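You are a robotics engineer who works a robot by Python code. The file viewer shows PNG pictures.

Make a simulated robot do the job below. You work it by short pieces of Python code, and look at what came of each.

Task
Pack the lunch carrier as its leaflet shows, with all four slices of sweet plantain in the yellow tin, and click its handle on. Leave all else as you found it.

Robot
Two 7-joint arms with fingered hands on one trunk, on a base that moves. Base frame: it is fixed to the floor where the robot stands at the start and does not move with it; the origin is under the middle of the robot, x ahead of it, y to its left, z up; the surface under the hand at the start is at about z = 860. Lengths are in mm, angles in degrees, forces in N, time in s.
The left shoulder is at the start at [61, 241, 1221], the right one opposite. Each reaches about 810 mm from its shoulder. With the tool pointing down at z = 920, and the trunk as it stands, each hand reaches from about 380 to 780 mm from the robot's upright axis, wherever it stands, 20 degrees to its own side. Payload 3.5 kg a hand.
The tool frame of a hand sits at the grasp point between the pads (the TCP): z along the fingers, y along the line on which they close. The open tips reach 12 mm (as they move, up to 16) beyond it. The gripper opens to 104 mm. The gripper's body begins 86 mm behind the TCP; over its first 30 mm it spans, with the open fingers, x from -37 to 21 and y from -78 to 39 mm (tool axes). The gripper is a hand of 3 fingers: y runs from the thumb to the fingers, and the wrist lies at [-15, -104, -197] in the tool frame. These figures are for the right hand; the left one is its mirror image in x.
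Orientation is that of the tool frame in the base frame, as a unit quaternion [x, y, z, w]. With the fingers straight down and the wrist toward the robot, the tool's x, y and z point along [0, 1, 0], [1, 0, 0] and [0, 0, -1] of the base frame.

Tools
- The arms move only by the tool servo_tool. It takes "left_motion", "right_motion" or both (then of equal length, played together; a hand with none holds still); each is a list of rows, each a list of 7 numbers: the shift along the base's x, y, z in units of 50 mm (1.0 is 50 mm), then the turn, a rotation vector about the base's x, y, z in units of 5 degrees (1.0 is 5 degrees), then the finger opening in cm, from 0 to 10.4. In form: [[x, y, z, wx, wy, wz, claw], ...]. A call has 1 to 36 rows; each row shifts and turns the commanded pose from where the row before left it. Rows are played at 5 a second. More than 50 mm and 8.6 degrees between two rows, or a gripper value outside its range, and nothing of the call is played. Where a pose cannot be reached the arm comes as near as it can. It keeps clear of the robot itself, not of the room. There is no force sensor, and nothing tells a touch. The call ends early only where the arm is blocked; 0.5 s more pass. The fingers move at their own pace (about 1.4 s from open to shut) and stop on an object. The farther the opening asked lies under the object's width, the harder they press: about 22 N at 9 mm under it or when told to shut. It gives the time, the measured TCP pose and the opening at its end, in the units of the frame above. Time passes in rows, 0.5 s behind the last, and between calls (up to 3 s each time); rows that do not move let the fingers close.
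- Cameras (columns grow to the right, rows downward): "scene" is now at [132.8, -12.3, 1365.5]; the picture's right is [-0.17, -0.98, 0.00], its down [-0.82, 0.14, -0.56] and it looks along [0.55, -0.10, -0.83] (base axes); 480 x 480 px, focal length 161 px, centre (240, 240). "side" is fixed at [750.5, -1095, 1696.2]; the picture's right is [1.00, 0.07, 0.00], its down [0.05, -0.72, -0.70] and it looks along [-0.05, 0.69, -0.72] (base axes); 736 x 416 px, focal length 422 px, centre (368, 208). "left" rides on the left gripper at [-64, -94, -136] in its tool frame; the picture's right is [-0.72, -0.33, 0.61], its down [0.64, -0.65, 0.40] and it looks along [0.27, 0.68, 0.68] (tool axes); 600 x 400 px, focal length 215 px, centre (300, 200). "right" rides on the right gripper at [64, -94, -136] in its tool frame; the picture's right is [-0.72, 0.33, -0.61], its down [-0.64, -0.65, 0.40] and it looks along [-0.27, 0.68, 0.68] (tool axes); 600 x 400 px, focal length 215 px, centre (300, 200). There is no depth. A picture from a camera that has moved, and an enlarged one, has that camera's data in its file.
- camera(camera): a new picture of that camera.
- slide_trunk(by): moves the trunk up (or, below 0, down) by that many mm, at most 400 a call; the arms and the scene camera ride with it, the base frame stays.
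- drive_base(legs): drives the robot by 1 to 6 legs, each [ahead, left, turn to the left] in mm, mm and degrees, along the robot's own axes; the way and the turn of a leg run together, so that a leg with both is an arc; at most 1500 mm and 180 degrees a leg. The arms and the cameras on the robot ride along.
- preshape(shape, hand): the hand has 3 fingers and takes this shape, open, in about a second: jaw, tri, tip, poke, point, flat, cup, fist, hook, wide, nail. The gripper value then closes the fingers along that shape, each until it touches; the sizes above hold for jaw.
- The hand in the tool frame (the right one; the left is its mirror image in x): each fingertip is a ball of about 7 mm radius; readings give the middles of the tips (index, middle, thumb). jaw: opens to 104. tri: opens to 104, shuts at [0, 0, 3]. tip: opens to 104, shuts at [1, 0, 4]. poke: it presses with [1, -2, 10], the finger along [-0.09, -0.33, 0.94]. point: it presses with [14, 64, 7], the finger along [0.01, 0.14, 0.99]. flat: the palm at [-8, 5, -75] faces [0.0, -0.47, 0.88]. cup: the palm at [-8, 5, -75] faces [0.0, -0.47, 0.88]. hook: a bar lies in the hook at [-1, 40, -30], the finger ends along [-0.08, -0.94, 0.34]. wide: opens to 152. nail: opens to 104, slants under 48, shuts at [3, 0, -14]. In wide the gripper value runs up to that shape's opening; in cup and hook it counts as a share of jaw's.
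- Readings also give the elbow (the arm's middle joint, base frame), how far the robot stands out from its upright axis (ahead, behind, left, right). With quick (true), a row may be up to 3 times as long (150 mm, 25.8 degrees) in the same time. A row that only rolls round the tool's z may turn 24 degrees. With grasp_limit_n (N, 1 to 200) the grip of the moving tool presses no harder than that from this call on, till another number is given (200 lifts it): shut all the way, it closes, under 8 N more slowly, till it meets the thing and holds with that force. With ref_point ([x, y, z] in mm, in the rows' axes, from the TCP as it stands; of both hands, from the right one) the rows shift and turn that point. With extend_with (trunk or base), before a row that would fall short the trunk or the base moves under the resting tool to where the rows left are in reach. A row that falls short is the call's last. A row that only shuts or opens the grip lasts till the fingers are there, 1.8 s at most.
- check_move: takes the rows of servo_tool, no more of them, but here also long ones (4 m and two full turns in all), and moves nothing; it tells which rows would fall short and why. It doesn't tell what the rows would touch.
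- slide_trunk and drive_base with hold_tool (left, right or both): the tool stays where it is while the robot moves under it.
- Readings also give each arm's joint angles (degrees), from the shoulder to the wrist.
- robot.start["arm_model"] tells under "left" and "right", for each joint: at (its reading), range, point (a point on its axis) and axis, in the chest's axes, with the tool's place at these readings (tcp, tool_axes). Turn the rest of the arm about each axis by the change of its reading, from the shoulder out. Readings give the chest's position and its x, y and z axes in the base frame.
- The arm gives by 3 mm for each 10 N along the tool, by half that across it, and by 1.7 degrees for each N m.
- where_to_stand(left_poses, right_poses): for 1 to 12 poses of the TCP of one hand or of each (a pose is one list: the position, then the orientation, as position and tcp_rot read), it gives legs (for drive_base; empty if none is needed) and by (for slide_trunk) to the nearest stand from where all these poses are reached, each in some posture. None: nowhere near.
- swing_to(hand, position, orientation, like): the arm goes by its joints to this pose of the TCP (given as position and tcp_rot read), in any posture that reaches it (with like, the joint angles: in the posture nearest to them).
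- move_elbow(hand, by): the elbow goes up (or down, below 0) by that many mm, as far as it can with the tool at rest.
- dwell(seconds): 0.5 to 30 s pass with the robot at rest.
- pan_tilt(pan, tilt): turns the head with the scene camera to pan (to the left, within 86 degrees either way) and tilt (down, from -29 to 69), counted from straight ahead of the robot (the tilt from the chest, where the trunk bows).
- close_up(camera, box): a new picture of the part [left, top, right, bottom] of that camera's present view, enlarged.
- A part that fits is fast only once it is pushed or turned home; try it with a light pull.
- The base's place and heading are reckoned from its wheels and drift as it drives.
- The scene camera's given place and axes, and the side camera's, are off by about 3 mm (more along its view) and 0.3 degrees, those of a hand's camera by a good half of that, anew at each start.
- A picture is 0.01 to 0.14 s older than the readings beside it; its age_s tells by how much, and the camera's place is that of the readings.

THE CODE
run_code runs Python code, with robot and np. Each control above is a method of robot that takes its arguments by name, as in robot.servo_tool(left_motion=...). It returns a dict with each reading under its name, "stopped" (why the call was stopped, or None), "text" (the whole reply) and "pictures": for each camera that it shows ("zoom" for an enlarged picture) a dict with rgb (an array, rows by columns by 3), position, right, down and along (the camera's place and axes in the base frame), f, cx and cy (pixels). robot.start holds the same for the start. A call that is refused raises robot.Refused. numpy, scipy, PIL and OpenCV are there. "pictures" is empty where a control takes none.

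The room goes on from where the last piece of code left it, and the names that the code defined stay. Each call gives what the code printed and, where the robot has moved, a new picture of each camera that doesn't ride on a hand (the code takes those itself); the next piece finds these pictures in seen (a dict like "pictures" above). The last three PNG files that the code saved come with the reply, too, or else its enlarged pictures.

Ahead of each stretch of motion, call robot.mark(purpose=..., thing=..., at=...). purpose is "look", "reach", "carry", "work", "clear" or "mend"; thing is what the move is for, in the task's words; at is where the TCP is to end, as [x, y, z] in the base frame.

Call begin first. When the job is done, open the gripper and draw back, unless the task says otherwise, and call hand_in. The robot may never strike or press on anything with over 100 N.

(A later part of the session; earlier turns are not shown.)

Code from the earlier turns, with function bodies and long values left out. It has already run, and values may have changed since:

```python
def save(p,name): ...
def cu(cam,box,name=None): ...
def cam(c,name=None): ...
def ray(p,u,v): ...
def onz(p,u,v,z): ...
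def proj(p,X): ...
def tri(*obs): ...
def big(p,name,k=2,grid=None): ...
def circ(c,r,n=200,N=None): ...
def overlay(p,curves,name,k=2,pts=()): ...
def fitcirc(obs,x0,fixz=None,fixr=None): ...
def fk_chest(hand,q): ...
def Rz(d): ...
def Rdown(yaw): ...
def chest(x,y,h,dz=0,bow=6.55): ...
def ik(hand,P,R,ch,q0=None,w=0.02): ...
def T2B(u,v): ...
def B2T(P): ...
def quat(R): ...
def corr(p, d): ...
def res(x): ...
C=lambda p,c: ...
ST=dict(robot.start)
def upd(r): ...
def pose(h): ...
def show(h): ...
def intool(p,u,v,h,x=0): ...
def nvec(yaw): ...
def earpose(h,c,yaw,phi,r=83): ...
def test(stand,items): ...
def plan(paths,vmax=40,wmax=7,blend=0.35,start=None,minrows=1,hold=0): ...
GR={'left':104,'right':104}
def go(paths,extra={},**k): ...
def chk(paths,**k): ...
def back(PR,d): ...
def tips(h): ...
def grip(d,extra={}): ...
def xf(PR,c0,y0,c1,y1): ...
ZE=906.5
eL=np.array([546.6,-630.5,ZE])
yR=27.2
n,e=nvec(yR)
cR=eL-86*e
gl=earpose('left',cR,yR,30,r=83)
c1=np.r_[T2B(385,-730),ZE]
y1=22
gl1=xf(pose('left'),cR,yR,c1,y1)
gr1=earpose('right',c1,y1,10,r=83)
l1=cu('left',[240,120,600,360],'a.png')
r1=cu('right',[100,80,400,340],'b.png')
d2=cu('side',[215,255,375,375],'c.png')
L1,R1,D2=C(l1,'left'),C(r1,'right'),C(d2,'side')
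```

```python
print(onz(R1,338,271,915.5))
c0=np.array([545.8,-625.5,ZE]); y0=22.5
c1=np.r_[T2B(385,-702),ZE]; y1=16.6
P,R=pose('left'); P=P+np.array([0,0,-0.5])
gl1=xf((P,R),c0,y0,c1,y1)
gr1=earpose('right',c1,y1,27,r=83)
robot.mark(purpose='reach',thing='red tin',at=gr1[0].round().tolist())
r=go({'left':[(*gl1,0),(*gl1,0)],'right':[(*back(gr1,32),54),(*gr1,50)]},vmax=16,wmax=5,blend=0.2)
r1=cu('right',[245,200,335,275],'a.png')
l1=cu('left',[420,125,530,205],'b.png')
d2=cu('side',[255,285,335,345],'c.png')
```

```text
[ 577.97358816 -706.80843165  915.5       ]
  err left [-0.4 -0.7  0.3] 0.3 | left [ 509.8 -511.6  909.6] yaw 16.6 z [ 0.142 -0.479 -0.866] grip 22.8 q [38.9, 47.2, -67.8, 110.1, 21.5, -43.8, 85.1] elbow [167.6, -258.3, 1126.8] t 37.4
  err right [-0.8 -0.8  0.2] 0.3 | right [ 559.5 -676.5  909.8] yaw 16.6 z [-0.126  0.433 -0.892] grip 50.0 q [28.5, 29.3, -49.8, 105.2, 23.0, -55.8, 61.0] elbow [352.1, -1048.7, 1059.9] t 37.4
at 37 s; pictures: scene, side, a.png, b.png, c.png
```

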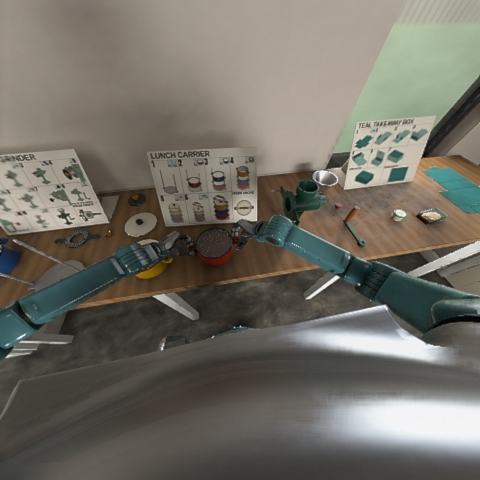

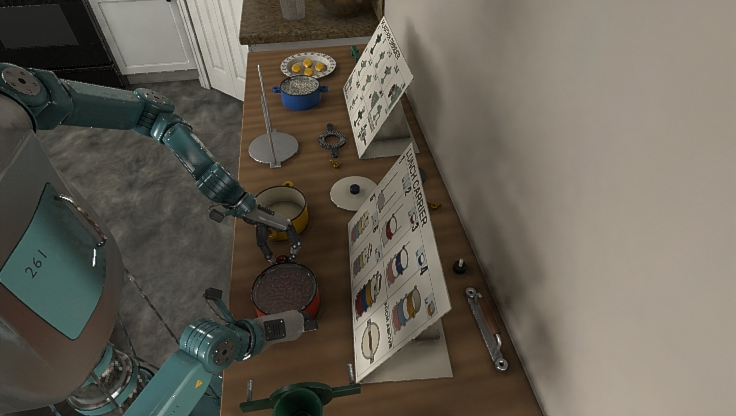

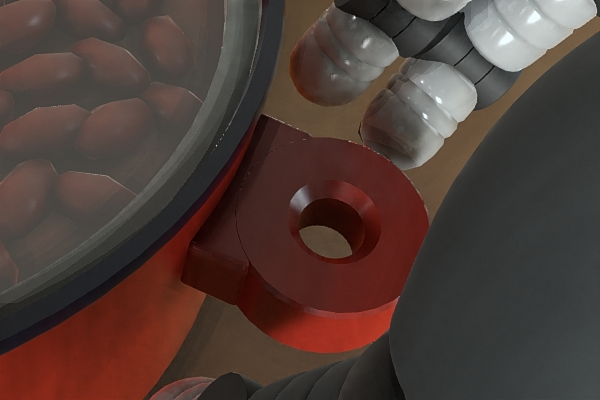

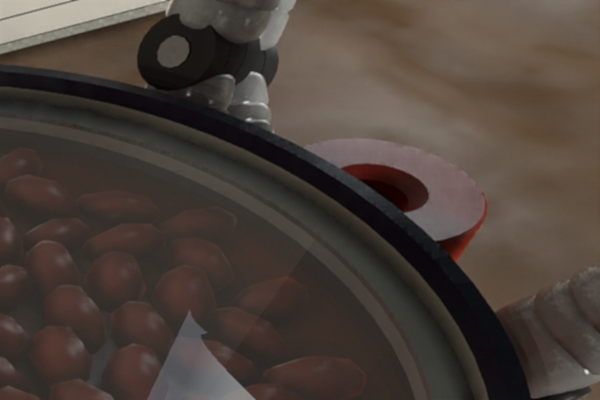

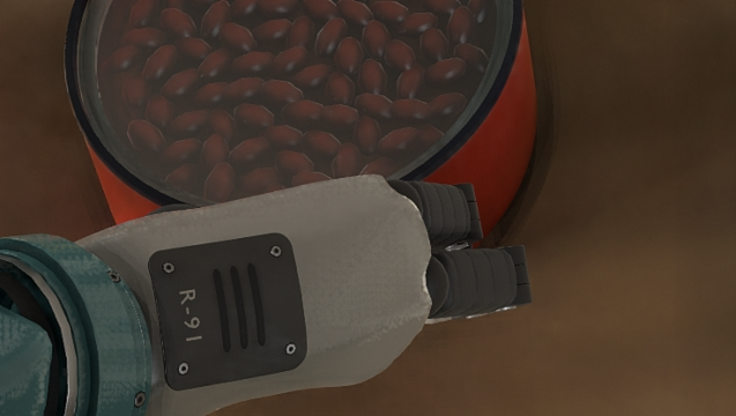

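```python
L1,R1=C(l1,'left'),C(r1,'right')
P,R=pose('right')
X,e_=tri((L1,383,188),(R1,335,221)); print(X,e_,(R.T@(X-P)).round(1))
X=onz(R1,335,221,915.8); print(X,(R.T@(X-P)).round(1))
n,e=nvec(16.6); print('offset n,e',(X-P)@n,(X-P)@e)
l2=cu('left',[265,200,355,275],'b.png'); print(tri((L1,175,52),(R1,375,8)))
```

```text
[ 564.  -680.   910.6] [0.8, 0.8] [-3.8  3.3 -2.8]
[ 559.84421801 -681.22841654  915.8       ] [-1.4 -1.  -7.4]
offset n,e -1.020981715565383 -4.629687387266412
(array([ 600. , -660.7,  918.6]), [2.7, 2.7])
at 37 s; pictures: b.png
```

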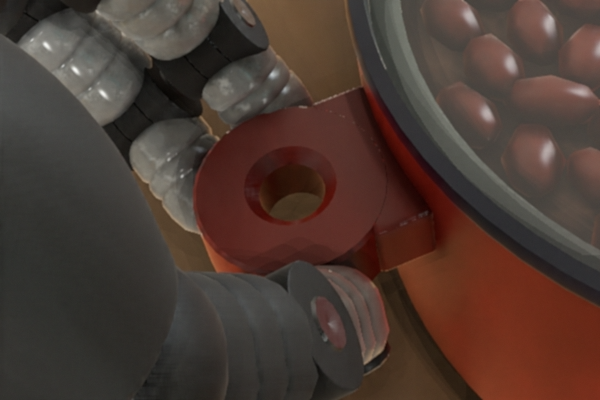

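```python
def shift(d,g=None,extra={},rows=1,rot=None):
    # d: hand -> mm vector
    m={h+'_motion':[[*(np.array(v,float)/50/rows).tolist(),0,0,0,(g[h] if g and h in g else GR[h])/10]]*rows for h,v in d.items()}
    r=upd(robot.servo_tool(**m,**extra))
    for h in d:
        if g and h in g: GR[h]=g[h]
        show(h)
    return r
v=(-2*e-0.5*n)/50
r=upd(robot.servo_tool(right_motion=[[*v.tolist(),0,0,0,4.0],[0,0,0,0,0,0,0]])); GR['right']=0; show('right'); print(ST['right_fingertips'])
r1=cu('right',[245,200,335,275],'a.png')
robot.mark(purpose='carry',thing='red tin',at=[400,-123,1115])
shift({'left':[0,0,20],'right':[0,0,20]},rows=3)
r2=cu('right',[245,200,335,275],'b.png')
l2=cu('left',[265,200,355,275],'c.png')
```

```text
right [ 560.5 -677.6  909.8] yaw 16.5 z [-0.126  0.433 -0.892] grip 22.3 q [28.4, 29.5, -49.7, 105.3, 23.0, -55.6, 61.0] elbow [352.0, -1050.2, 1064.3] t 39.5
[[5.8, 18.5, 4.2], [-10.3, 20.0, 3.4], [-0.4, -18.8, 2.6]]
left [ 510.5 -510.4  928. ] yaw 16.6 z [ 0.14  -0.478 -0.867] grip 22.7 q [40.5, 48.4, -67.0, 113.0, 23.9, -46.6, 84.6] elbow [168.0, -249.7, 1133.4] t 40.7
right [ 560.2 -678.2  929.2] yaw 16.4 z [-0.123  0.434 -0.892] grip 20.2 q [29.6, 29.9, -48.8, 108.1, 24.2, -59.1, 61.4] elbow [358.5, -1048.5, 1065.4] t 40.7
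at 41 s; pictures: scene, side, a.png, b.png, c.png
```

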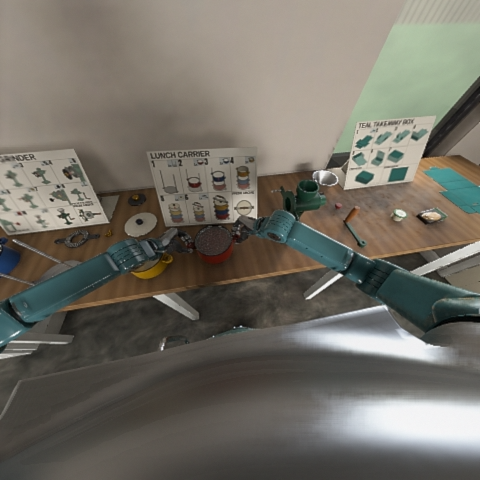

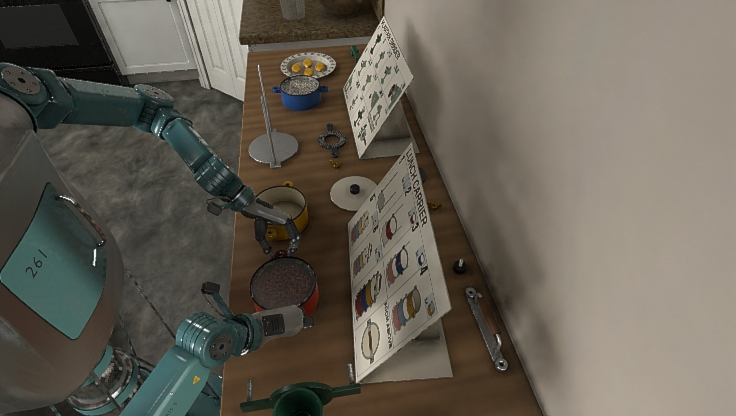

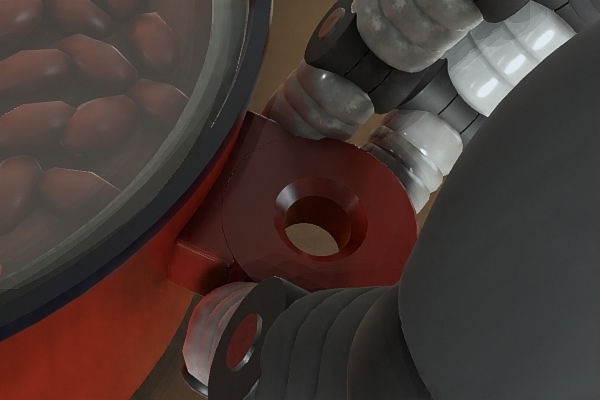

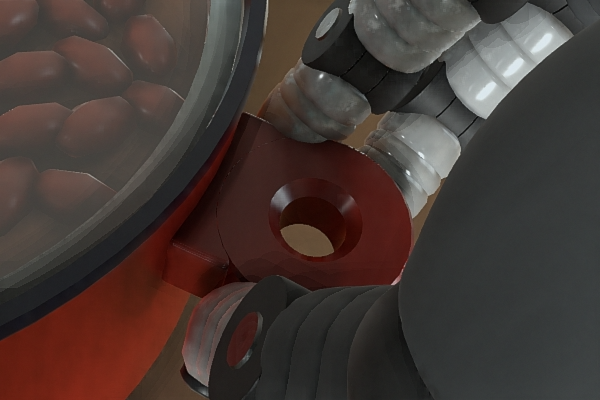

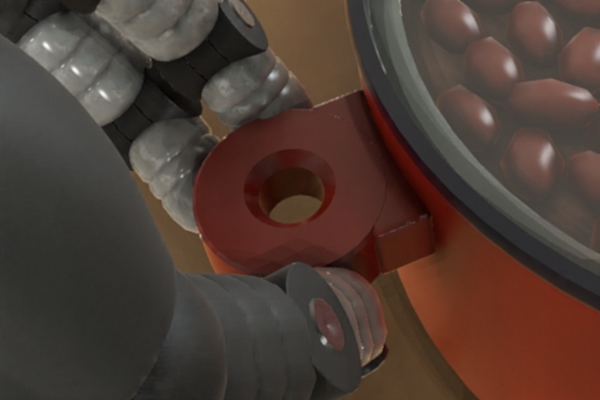

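```python
def both(dv,dyaw=0,c=None):
    Pl,Rl=pose('left'); Pr,Rr=pose('right')
    c=(Pl+Pr)/2 if c is None else c
    return {h:(*xf(pose(h),c,0,c+np.array(dv,float),dyaw),GR[h]) for h in('left','right')}
w1=both([*T2B(-5,0),150]); w2=both([*T2B(-33,-55),245])
paths={h:[w1[h],w2[h]] for h in w1}
chk(paths,vmax=30)
r=go(paths,vmax=30)
r2=cu('right',[245,200,335,275],'a.png')
l2=cu('left',[265,200,355,275],'b.png')
print(B2T(ST['left_elbow']),B2T(ST['right_elbow']))
```

```text
every row is in reach
left fingertips at the last pose, as now bent (base frame): [[513.0, -571.0, 1173.0], [506.0, -558.0, 1165.0], [476.0, -576.0, 1173.0]]
right fingertips at the last pose, as now bent (base frame): [[556.0, -726.0, 1175.0], [561.0, -740.0, 1167.0], [523.0, -742.0, 1173.0]]
  err left [-1.5  0.5  1.1] 0.2 | left [ 489.5 -571.  1174.1] yaw 16.8 z [ 0.143 -0.479 -0.866] grip 22.3 q [70.9, 41.2, -56.9, 134.0, 52.3, -86.0, 94.0] elbow [263.4, -259.6, 1222.7] t 43.4
  err right [0.4 0.2 2.2] 0.5 | right [ 541.1 -739.1 1176.4] yaw 16.7 z [-0.131  0.433 -0.892] grip 20.3 q [52.9, 37.1, -30.9, 131.2, 55.3, -95.4, 68.6] elbow [435.3, -1072.2, 1158.0] t 43.4
[ 196.61440332 -313.23233615 1222.7       ] [  176.96543511 -1143.58303799  1158.        ]
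at 43 s; pictures: scene, side, a.png, b.png
```

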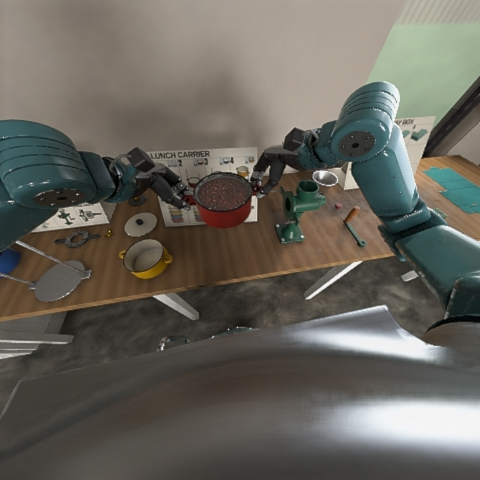

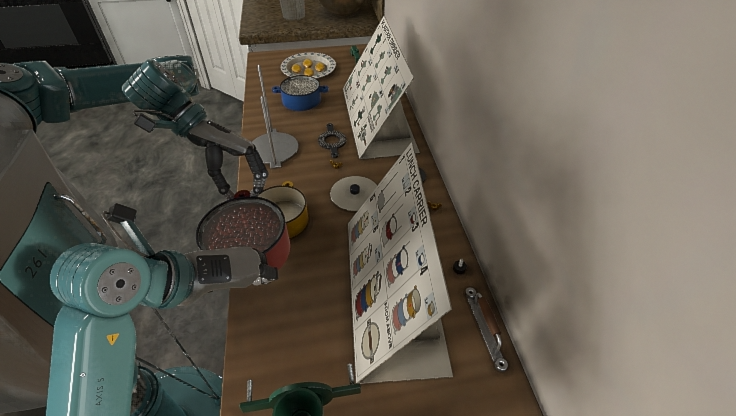

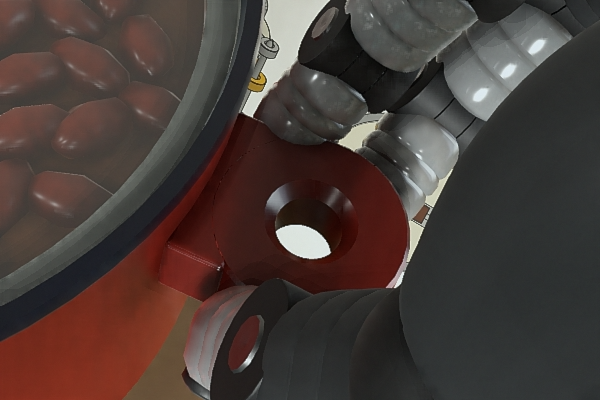

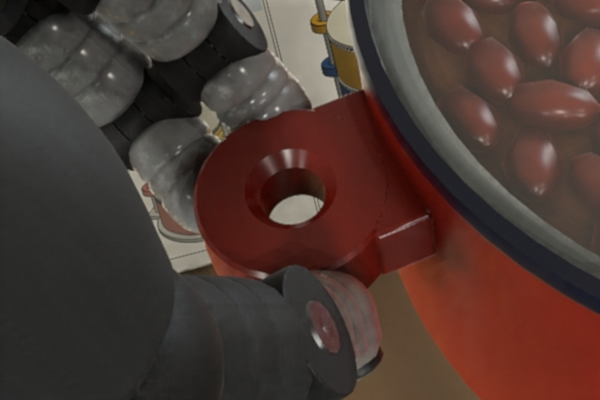

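```python
def drive_to_shift(dB,dh=0):
    h=ST['robot x, y, heading'][2]; d=Rz(-h)@np.r_[dB[:2],0]
    r=upd(robot.drive_base(legs=[[float(d[0]),float(d[1]),dh]]))
    print(ST['robot x, y, heading'],B2T(ST['robot x, y, heading'][:2]+[0]).round()); show('left'); show('right'); return r
cur=(pose('left')[0]+pose('right')[0])/2
r=drive_to_shift(np.array([373,-41,0])-cur)
pl=cam('left','a.png'); pr=cam('right','b.png')
d2=cu('side',[200,10,340,170],'c.png')
```

```text
[-41.4, -127.3, 13.4] [ -70. -114.    0.]
left [ 355.4   28.3 1173.4] yaw 15.8 z [ 0.132 -0.48  -0.867] grip 22.3 q [70.8, 41.4, -56.8, 133.9, 52.6, -85.5, 93.5] elbow [125.6, 345.5, 1223.1] t 47.0
right [ 404.  -138.6 1175.1] yaw 16.2 z [-0.128  0.432 -0.893] grip 20.3 q [52.8, 37.1, -31.0, 131.3, 55.2, -95.4, 68.7] elbow [293.9, -469.6, 1158.5] t 47.0
at 47 s; pictures: scene, side, a.png, b.png, c.png
```

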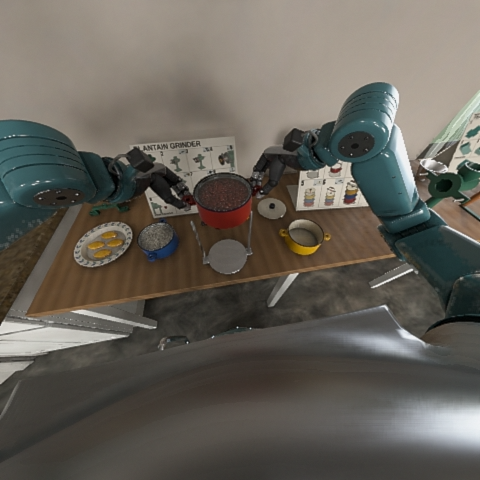

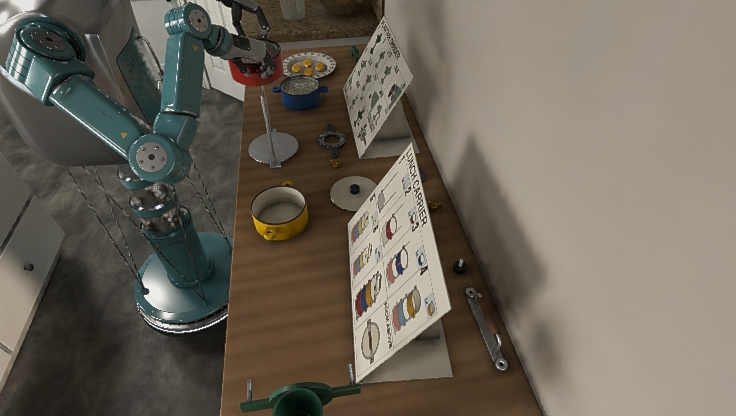

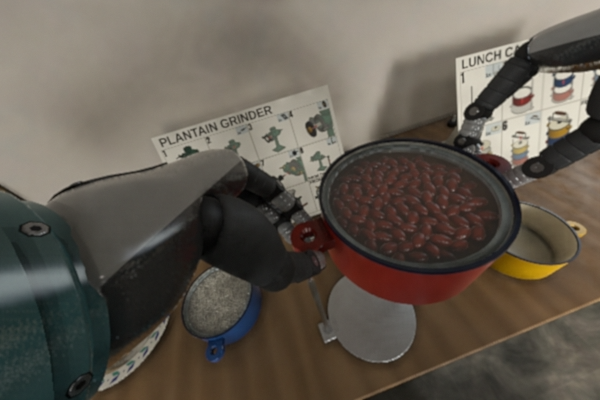

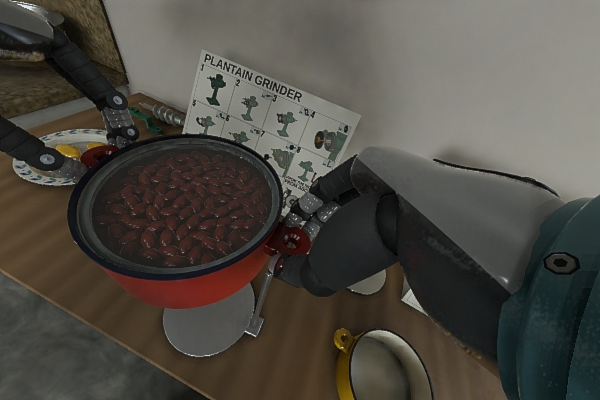

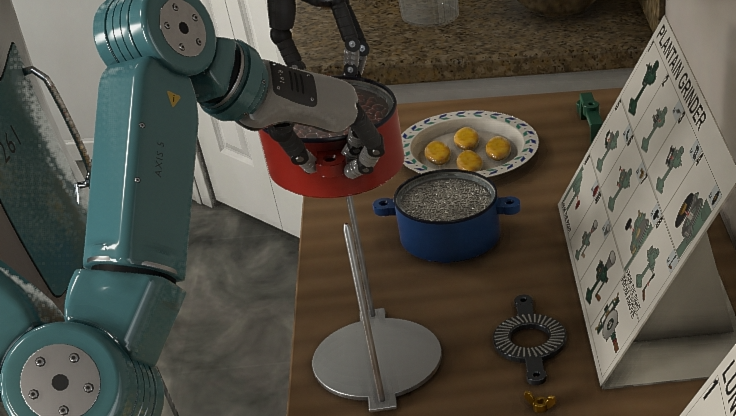

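```python
s2=cu('scene',[178,178,272,280],'a.png')
l1=cu('left',[270,210,400,350],'b.png')
r1=cu('right',[205,210,335,350],'c.png')
```

```text
at 47 s; pictures: a.png, b.png, c.png
```

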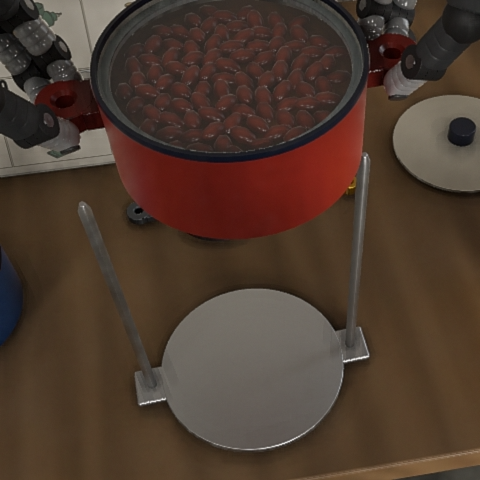

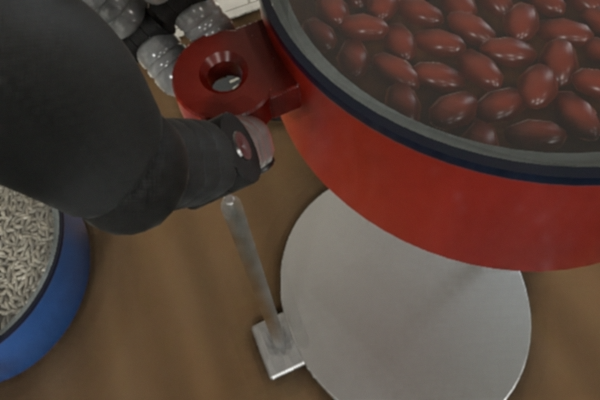

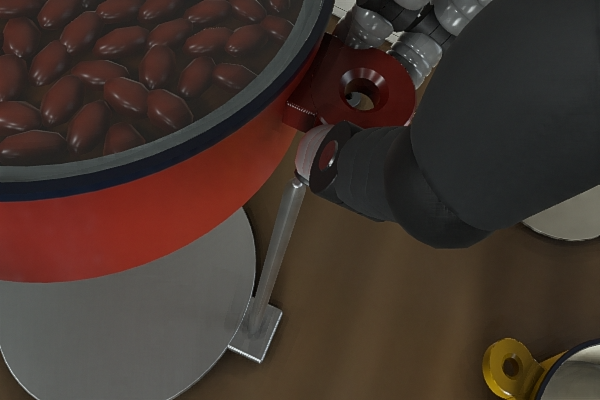

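```python
L1,R1,S2=C(l1,'left'),C(r1,'right'),C(s2,'scene')
ob=dict(hL=[(L1,223,72),(S2,63,100)],tL=[(L1,229,199),(S2,82,205)],bL=[(L1,281,346),(S2,152,384)],
        hR=[(R1,364,89),(S2,391,51)],tR=[(R1,299,182),(S2,365,156)],bR=[(R1,253,329),(S2,350,343)])
zs=dict(hL=pose('left')[0][2]+6.5,hR=pose('right')[0][2]+6.5,tL=1103,tR=1103,bL=871,bR=871)
for k,o in ob.items(): print(k,tri(*o),[onz(*a,zs[k]).round(1) for a in o])
```

```text
hL (array([ 358.4,   28.4, 1180. ]), [0.2, 0.2]) [array([ 358.2,   28.5, 1179.9]), array([ 358.7,   28.4, 1179.9])]
tL (array([ 355.4,   38.2, 1101.6]), [0.1, 0.1]) [array([ 354.9,   38. , 1103. ]), array([ 354.2,   37.6, 1103. ])]
bL (array([352.5,  37.1, 876. ]), [0.0, 0.0]) [array([353.5,  37.3, 871. ]), array([354.9,  38.5, 871. ])]
hR (array([ 405.4, -139. , 1178.5]), [1.3, 1.3]) [array([ 402.7, -140.8, 1181.6]), array([ 402.6, -137.6, 1181.6])]
tR (array([ 402.9, -129.2, 1101.3]), [1.3, 1.3]) [array([ 401.7, -130.7, 1103. ]), array([ 402.1, -128. , 1103. ])]
bR (array([ 398.4, -129.2,  878.5]), [2.4, 2.4]) [array([ 399.1, -130.9,  871. ]), array([ 403.6, -127. ,  871. ])]
at 47 s; pictures: none, as the robot has not moved
```

```python
w1=both([-2.6,9.7,-14],0.66); w2=both([-2.6,9.7,-60],0.66)
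r=go({h:[w1[h],w2[h]] for h in w1},vmax=18)
s2=cu('scene',[178,190,272,262],'a.png')
l1=cu('left',[265,200,355,290],'b.png')
r1=cu('right',[245,200,335,290],'c.png')
```

```text
err left [-1.4  1.2  0.4] 0.2 | left [ 350.4   38.9 1113.8] yaw 16.4 z [ 0.134 -0.479 -0.867] grip 22.3 q [61.3, 45.1, -60.4, 135.1, 42.7, -78.9, 92.8] elbow [97.6, 356.3, 1190.7] t 48.6
  err right [-0.3  2.  -0.6] 0.2 | right [ 402.1 -126.6 1114.5] yaw 16.8 z [-0.131  0.427 -0.894] grip 20.4 q [43.7, 37.8, -35.1, 131.2, 46.7, -87.3, 66.3] elbow [268.5, -480.1, 1128.1] t 48.6
at 49 s; pictures: scene, side, a.png, b.png, c.png
```

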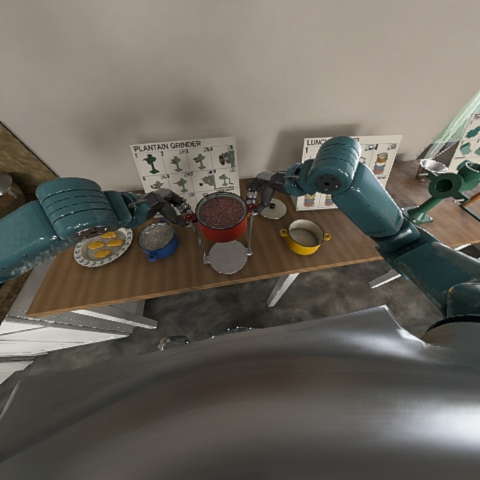

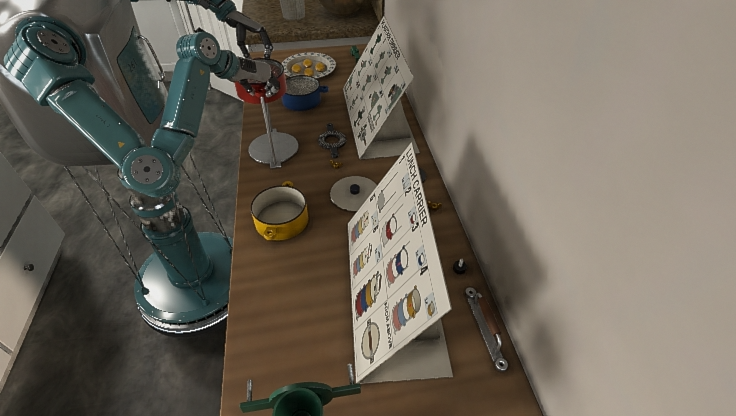

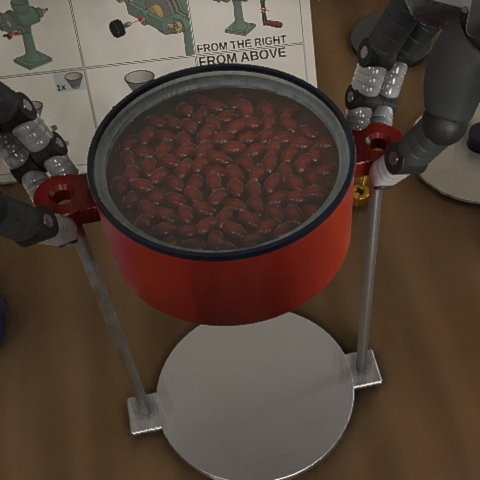

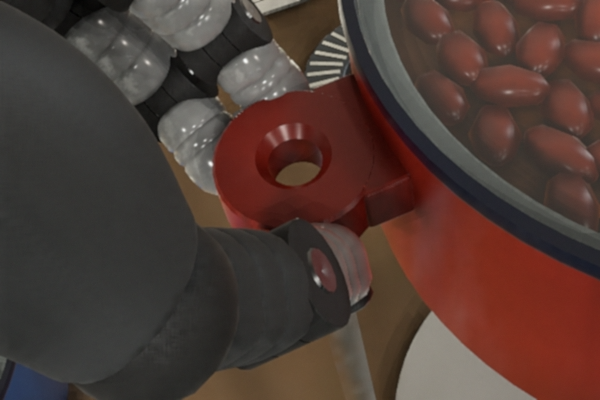

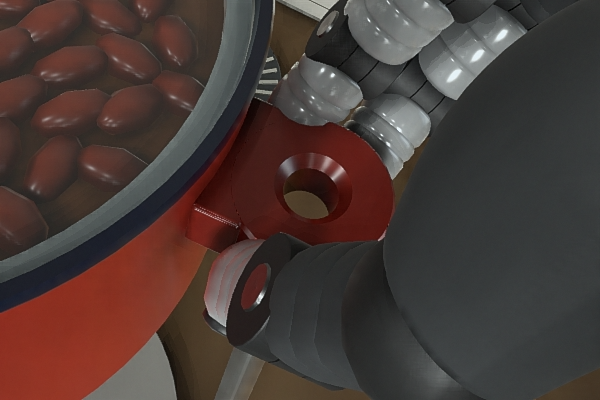

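```python
L1,R1,S2=C(l1,'left'),C(r1,'right'),C(s2,'scene')
hL=tri((L1,293,153),(S2,60,194)); hR=tri((R1,313,187),(S2,376,142)); print(hL,hR)
print(onz(S2,60,194,pose('left')[0][2]+6.5),onz(S2,376,142,pose('right')[0][2]+4.5))
def vline(X,z0,z1): return np.stack([np.full(60,X[0]),np.full(60,X[1]),np.linspace(z0,z1,60)],1)
overlay(L1,[vline(hL[0],900,hL[0][2])],'a.png',1); overlay(R1,[vline(onz(R1,313,187,1119),900,1119)],'b.png',1)
overlay(S2,[vline(onz(S2,60,194,1120.3),872,1120),vline(onz(S2,376,142,1119),872,1119)],'c.png',2)
```

```text
(array([ 354. ,   39.4, 1120.7]), [0.7, 0.7]) (array([ 402.4, -127.3, 1118.1]), [2.0, 2.0])
[ 355.16441096   39.40827297 1120.3       ] [ 403.15383896 -125.73839711 1119.        ]
at 49 s; pictures: a.png, b.png, c.png
```

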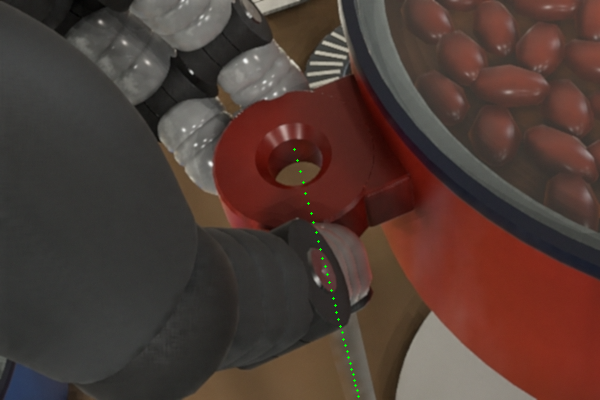

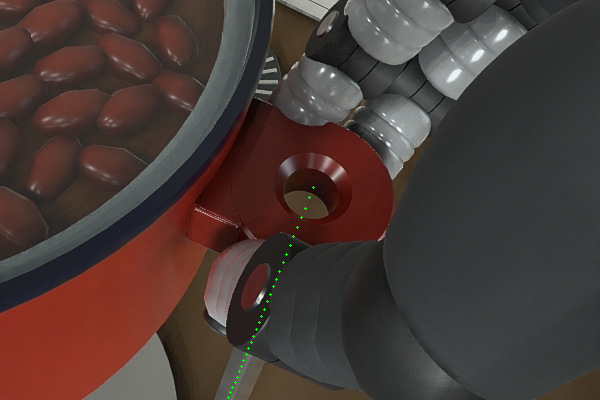

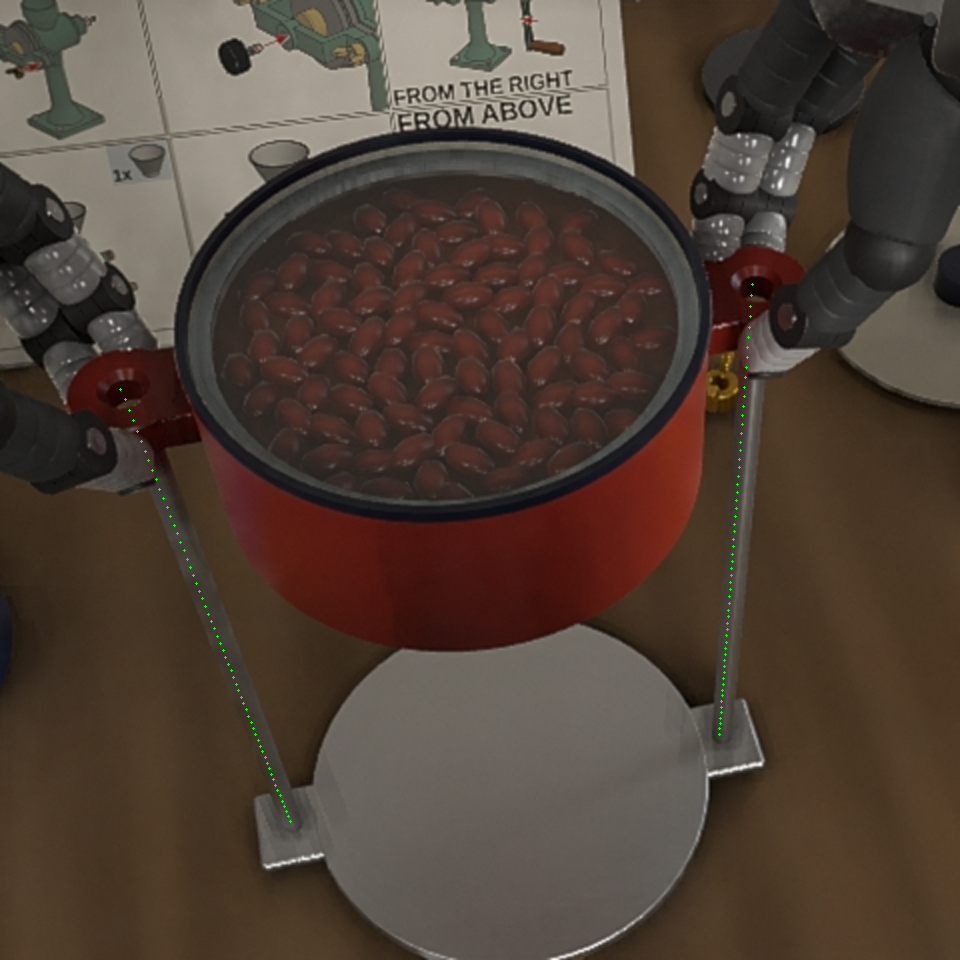

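```python
def rowsmove(hands,vs,extra={}):
    m={h+'_motion':[[*(np.array(v,float)/50).tolist(),0,0,0,GR[h]/10] for v in vs] for h in hands}
    r=upd(robot.servo_tool(**m,**extra))
    for h in hands: show(h)
    return r
r=rowsmove(['left','right'],[[0.3,-1.3,-4],[0,0,-6],[0,0,-6],[0,0,-7],[0,0,-9]])
s2=cu('scene',[178,190,272,285],'a.png')
l1=cu('left',[265,200,355,290],'b.png')
r1=cu('right',[245,200,335,290],'c.png')
```

```text
left [ 351.7   38.6 1081.4] yaw 16.5 z [ 0.136 -0.477 -0.868] grip 22.7 q [56.8, 45.2, -62.7, 133.9, 36.9, -75.5, 92.5] elbow [87.5, 350.3, 1177.5] t 50.8
right [ 402.3 -128.6 1082.8] yaw 16.8 z [-0.131  0.427 -0.894] grip 20.4 q [38.6, 38.9, -36.4, 130.4, 42.8, -82.3, 64.7] elbow [253.3, -486.8, 1117.1] t 50.8
at 51 s; pictures: scene, side, a.png, b.png, c.png
```

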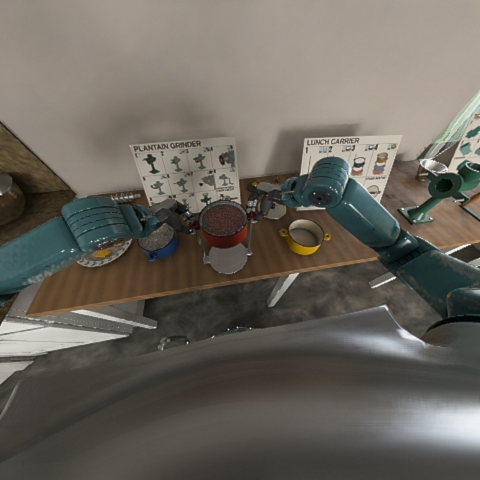

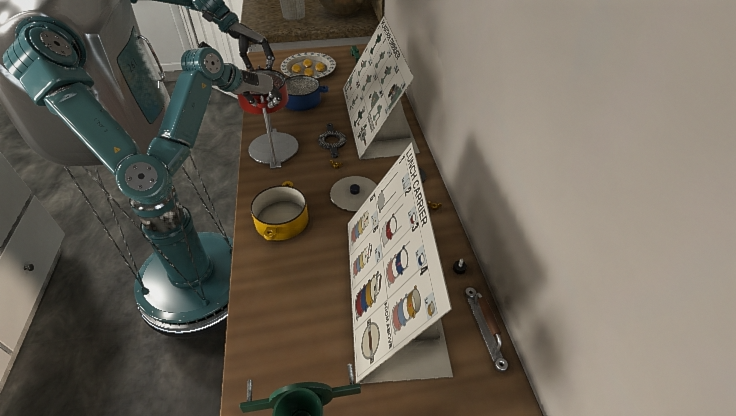

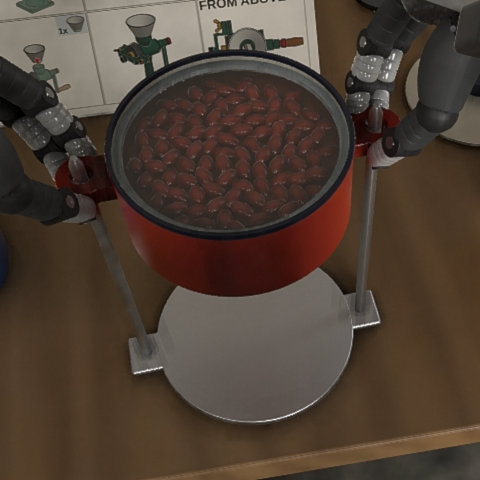

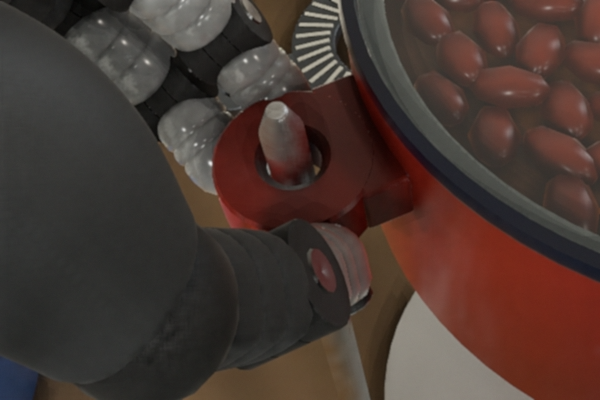

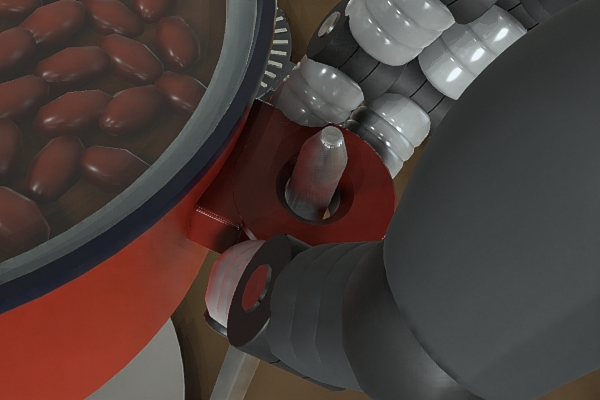

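```python
robot.mark(purpose='carry',thing='red tin',at=[402,-128,917])
dz=[-10,-18,-22,-22,-22,-22,-20,-14,-9,-6]
print(sum(dz))
r=rowsmove(['left','right'],[[0,0,z] for z in dz])
d2=cu('side',[225,55,335,185],'a.png')
l1=cu('left',[200,120,560,360],'b.png')
r1=cu('right',[40,120,400,360],'c.png')
```

```text
-165
left [351.2  37.  916.6] yaw 16.4 z [ 0.137 -0.479 -0.867] grip 22.7 q [38.6, 42.9, -71.6, 116.9, 13.0, -53.5, 93.4] elbow [44.9, 330.9, 1111.4] t 53.1
right [ 403.1 -128.   920.4] yaw 16.9 z [-0.13   0.428 -0.894] grip 20.6 q [20.5, 37.5, -42.7, 114.6, 27.1, -55.8, 57.1] elbow [186.7, -494.3, 1070.6] t 53.1
at 53 s; pictures: scene, side, a.png, b.png, c.png
```

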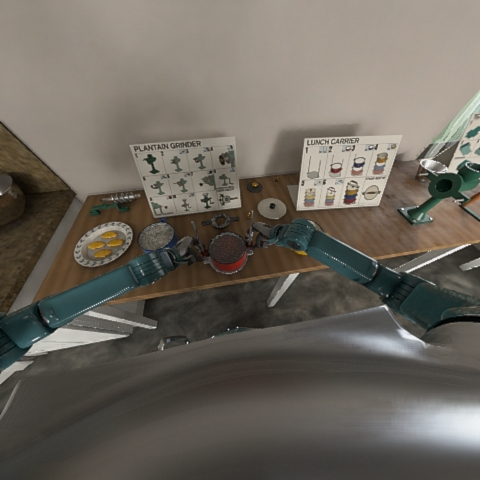

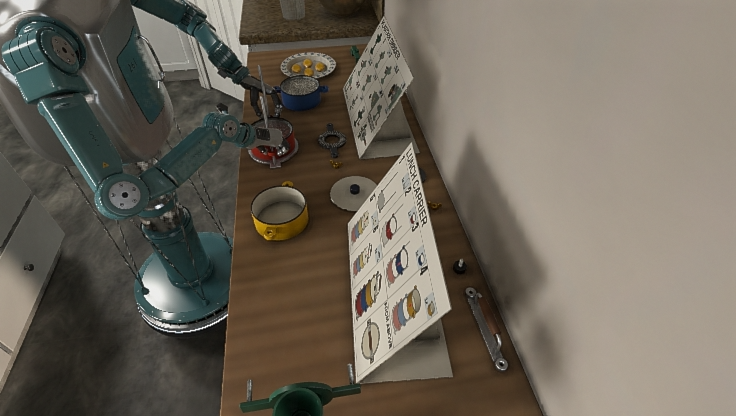

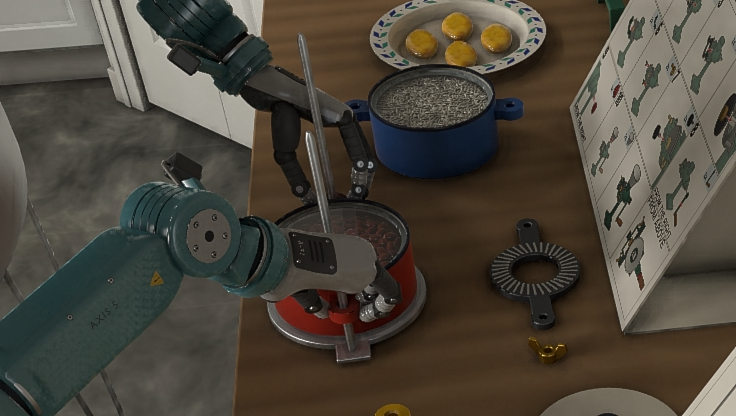

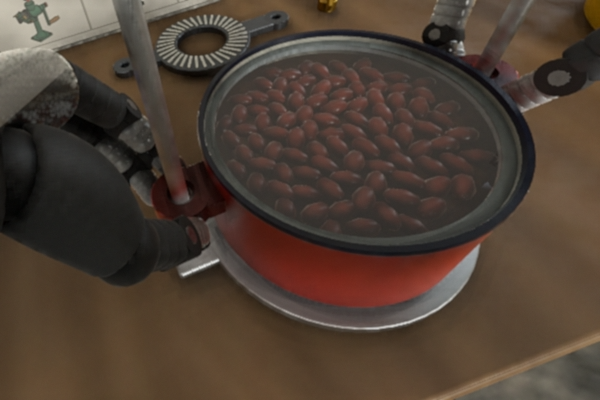

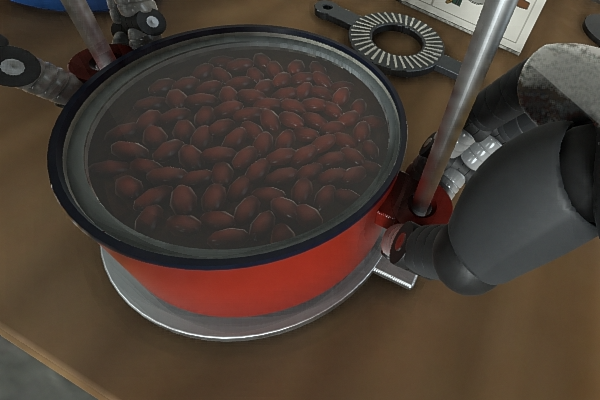

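```python
s2=cu('scene',[125,210,195,280],'a.png')
d2=cu('side',[262,70,342,120],'b.png')
```

```text
at 53 s; pictures: a.png, b.png
```

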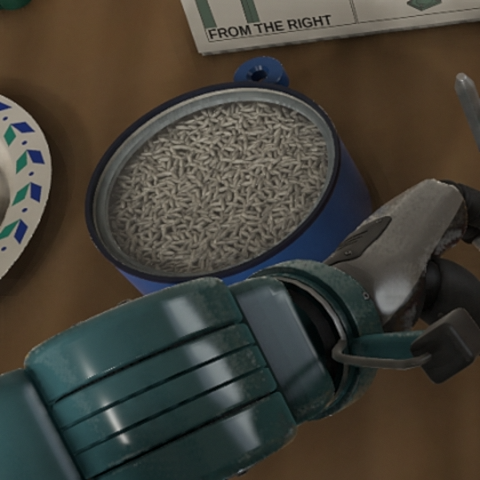

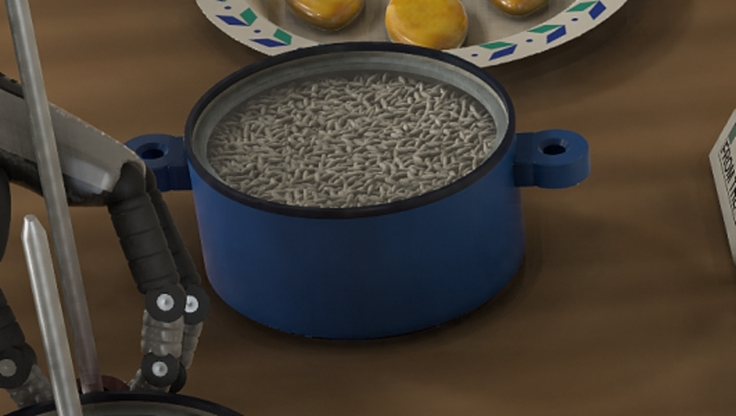

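```python
S2=C(s2,'scene')
far=onz(S2,258,73,915.8); print(far, fitcirc([(S2,[(85,215),(240,82),(341,160),(165,282)])],[415,240,927,71],fixz=926.5))
cB=np.array([far[0]-86.3,far[1]-7.8,ZE]); yB=95.2
gl=earpose('left',cB,yB,28,r=83); print(gl[0])
Pl,Rl=pose('left'); Pr,Rr=pose('right')
l_1=(*back((Pl,Rl),45),56); r_1=(*back((Pr,Rr),45),56)
mid=earpose('left',[0,0,0],45,29)[1]
l_2=(np.array([305,140,975.]),mid,56)
l_3=(*back(gl,45),56)
r_2=(np.r_[T2B(300,-245),985],Rr,56)
r_3=(np.r_[T2B(275,-200),990],Rr,56)
paths={'left':[l_1,l_2,l_3],'right':[r_1,r_2,r_3]}
GR['left']=GR['right']=54
chk(paths,vmax=30)
x,y,h=ST['robot x, y, heading']; ch=(np.array(ST['chest position']),np.array(ST['chest axes']).T)
q,e_,pts,m=ik('left',*gl,ch,q0=ST['left_joint angles']); print(q.round(),e_,m,B2T(pts[3]).round(),B2T(pts[5]).round())
```

```text
[507.65885588 248.62582511 915.8       ] (array([420.9, 240.7, 925.5,  70.9]), np.float64(0.2))
[337.06406288 233.15439799 909.59031658]
every row is in reach
left fingertips at the last pose, as now bent (base frame): [[320.0, 254.0, 948.0], [305.0, 250.0, 940.0], [318.0, 217.0, 948.0]]
right fingertips at the last pose, as now bent (base frame): [[328.0, -122.0, 987.0], [334.0, -135.0, 980.0], [296.0, -138.0, 985.0]]
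[  11.   20.  -30.  112.  -24. -100.  117.] 0.002197206348511234 15.419213244007551 [  36.  215. 1020.] [ 262.   61. 1077.]
at 53 s; pictures: scene, side
```

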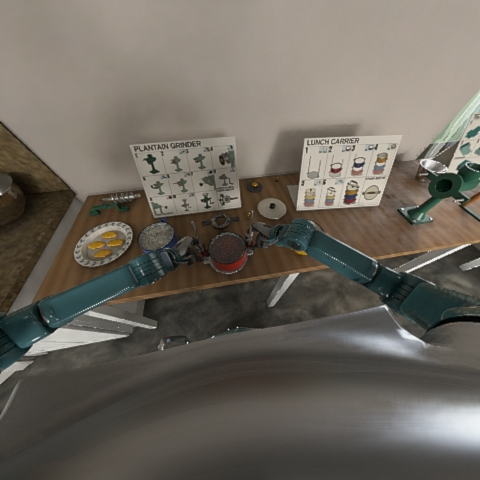

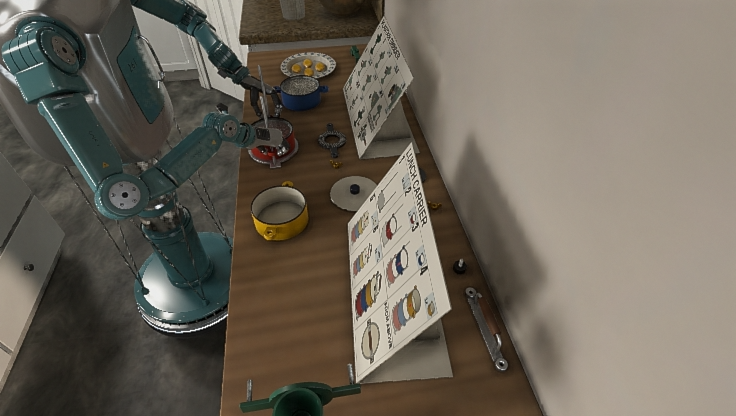

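```python
n,e=nvec(16.5)
robot.mark(purpose='clear',thing='red tin',at=(Pr-30*Rr[:,2]-28*e).round().tolist())
grip({'left':52,'right':52})
robot.mark(purpose='reach',thing='blue tin',at=gl[0].round().tolist())
l_1=(Pl-30*Rl[:,2]+28*e,Rl,56); r_1=(Pr-30*Rr[:,2]-30*e,Rr,56)
r_2=(np.r_[T2B(310,-268),985],Rr,56)
r_3=(np.r_[T2B(280,-255),990],Rr,56)
paths={'left':[l_1,l_2,l_3],'right':[r_1,r_2,r_3]}
r=go(paths,vmax=28,blend=0.3)
l1=cu('left',[240,130,580,370],'a.png')
s2=cu('scene',[125,205,265,295],'b.png')
d2=cu('side',[235,60,345,180],'c.png')
```

```text
left [349.4  38.3 916.5] yaw 16.4 z [ 0.137 -0.479 -0.867] grip 52.3 q [38.5, 43.0, -71.6, 117.1, 12.9, -53.5, 93.4] elbow [41.6, 329.4, 1112.5] t 54.7
   tips [[-5.9, 34.2, 4.1], [10.9, 32.8, 4.6], [0.0, -33.6, 2.2]]
right [ 401.3 -128.2  918.4] yaw 16.9 z [-0.133  0.428 -0.894] grip 51.2 q [20.4, 37.5, -42.7, 114.5, 27.1, -55.7, 57.1] elbow [183.5, -494.4, 1069.0] t 54.7
   tips [[6.4, 33.1, 3.9], [-10.7, 33.1, 4.0], [0.6, -33.7, 2.6]]
  err left [ 0.8 -0.8  0.5] 0.2 | left [316.8 230.4 949.8] yaw 95.3 z [ 0.47   0.045 -0.882] grip 54.8 q [30.0, 40.0, -55.9, 121.9, -0.6, -113.1, 141.0] elbow [24.0, 315.7, 1089.0] t 58.3
  err right [ 0.6 -0.6  0. ] 0.1 | right [ 331.8 -184.3  990. ] yaw 16.8 z [-0.13   0.429 -0.894] grip 55.1 q [11.0, 54.1, -35.2, 139.8, 29.1, -62.0, 67.3] elbow [156.2, -568.0, 1119.1] t 58.3
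at 58 s; pictures: scene, side, a.png, b.png, c.png
```

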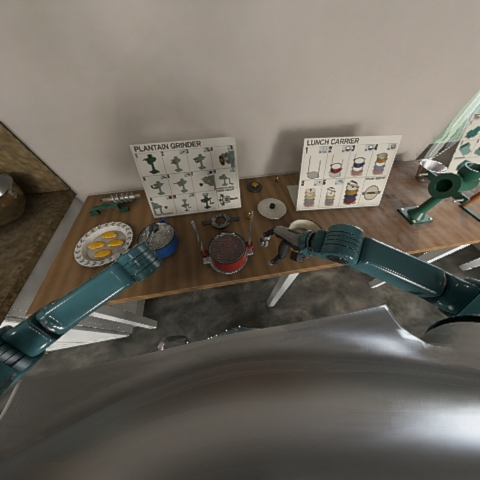

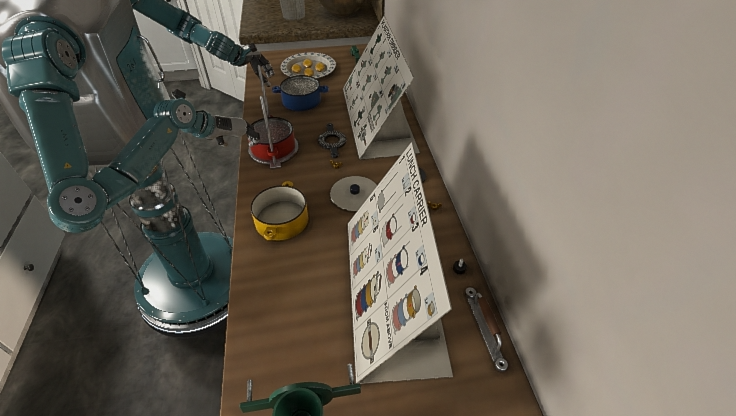

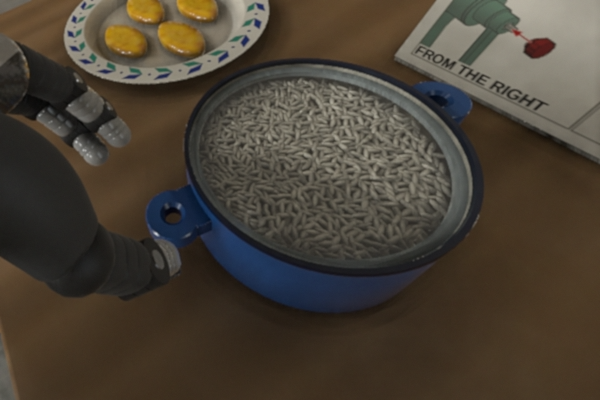

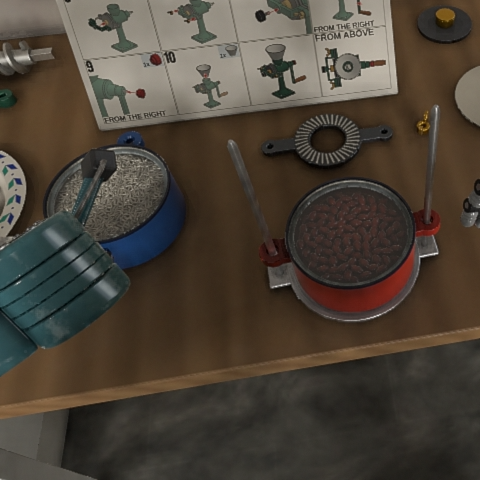

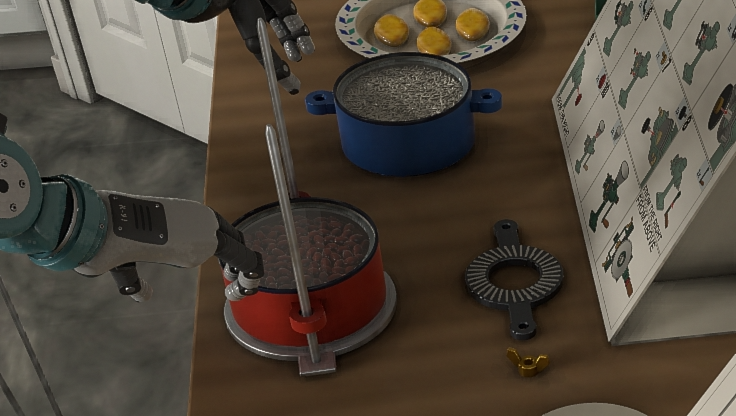

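```python
L1=C(l1,'left')
a=onz(L1,173,214,915.8); b=onz(L1,440,98,915.8); print(a,b,np.linalg.norm(a-b))
print(fitcirc([(L1,[(184,150),(310,59),(484,195),(360,276),(235,245)])],[415,240,927,71],fixz=926.5))
d=a-b; yB=np.degrees(np.arctan2(d[1],d[0]))%360-90; print(yB)
n,e=nvec(yB); cB=np.r_[(a-86.3*e)[:2],ZE-0.5]
gl=earpose('left',cB,yB,28,r=83)
r=go({'left':[(*gl,50)]},vmax=16)
l2=cu('left',[265,200,355,275],'a.png')
```

```text
[334.59431016 229.36027369 915.8       ] [504.9130305 244.5300372 915.8      ] 170.9929478759292
(array([418.9, 236.9, 927. ,  69.9]), np.float64(3.9))
95.08972805730872
  err left [0.5 0.3 1.2] 0.2 | left [336.7 229.8 910.3] yaw 95.2 z [ 0.47   0.045 -0.882] grip 49.9 q [29.1, 36.6, -57.3, 112.1, -3.5, -105.8, 141.9] elbow [32.4, 301.9, 1078.5] t 59.8
at 60 s; pictures: scene, side, a.png
```

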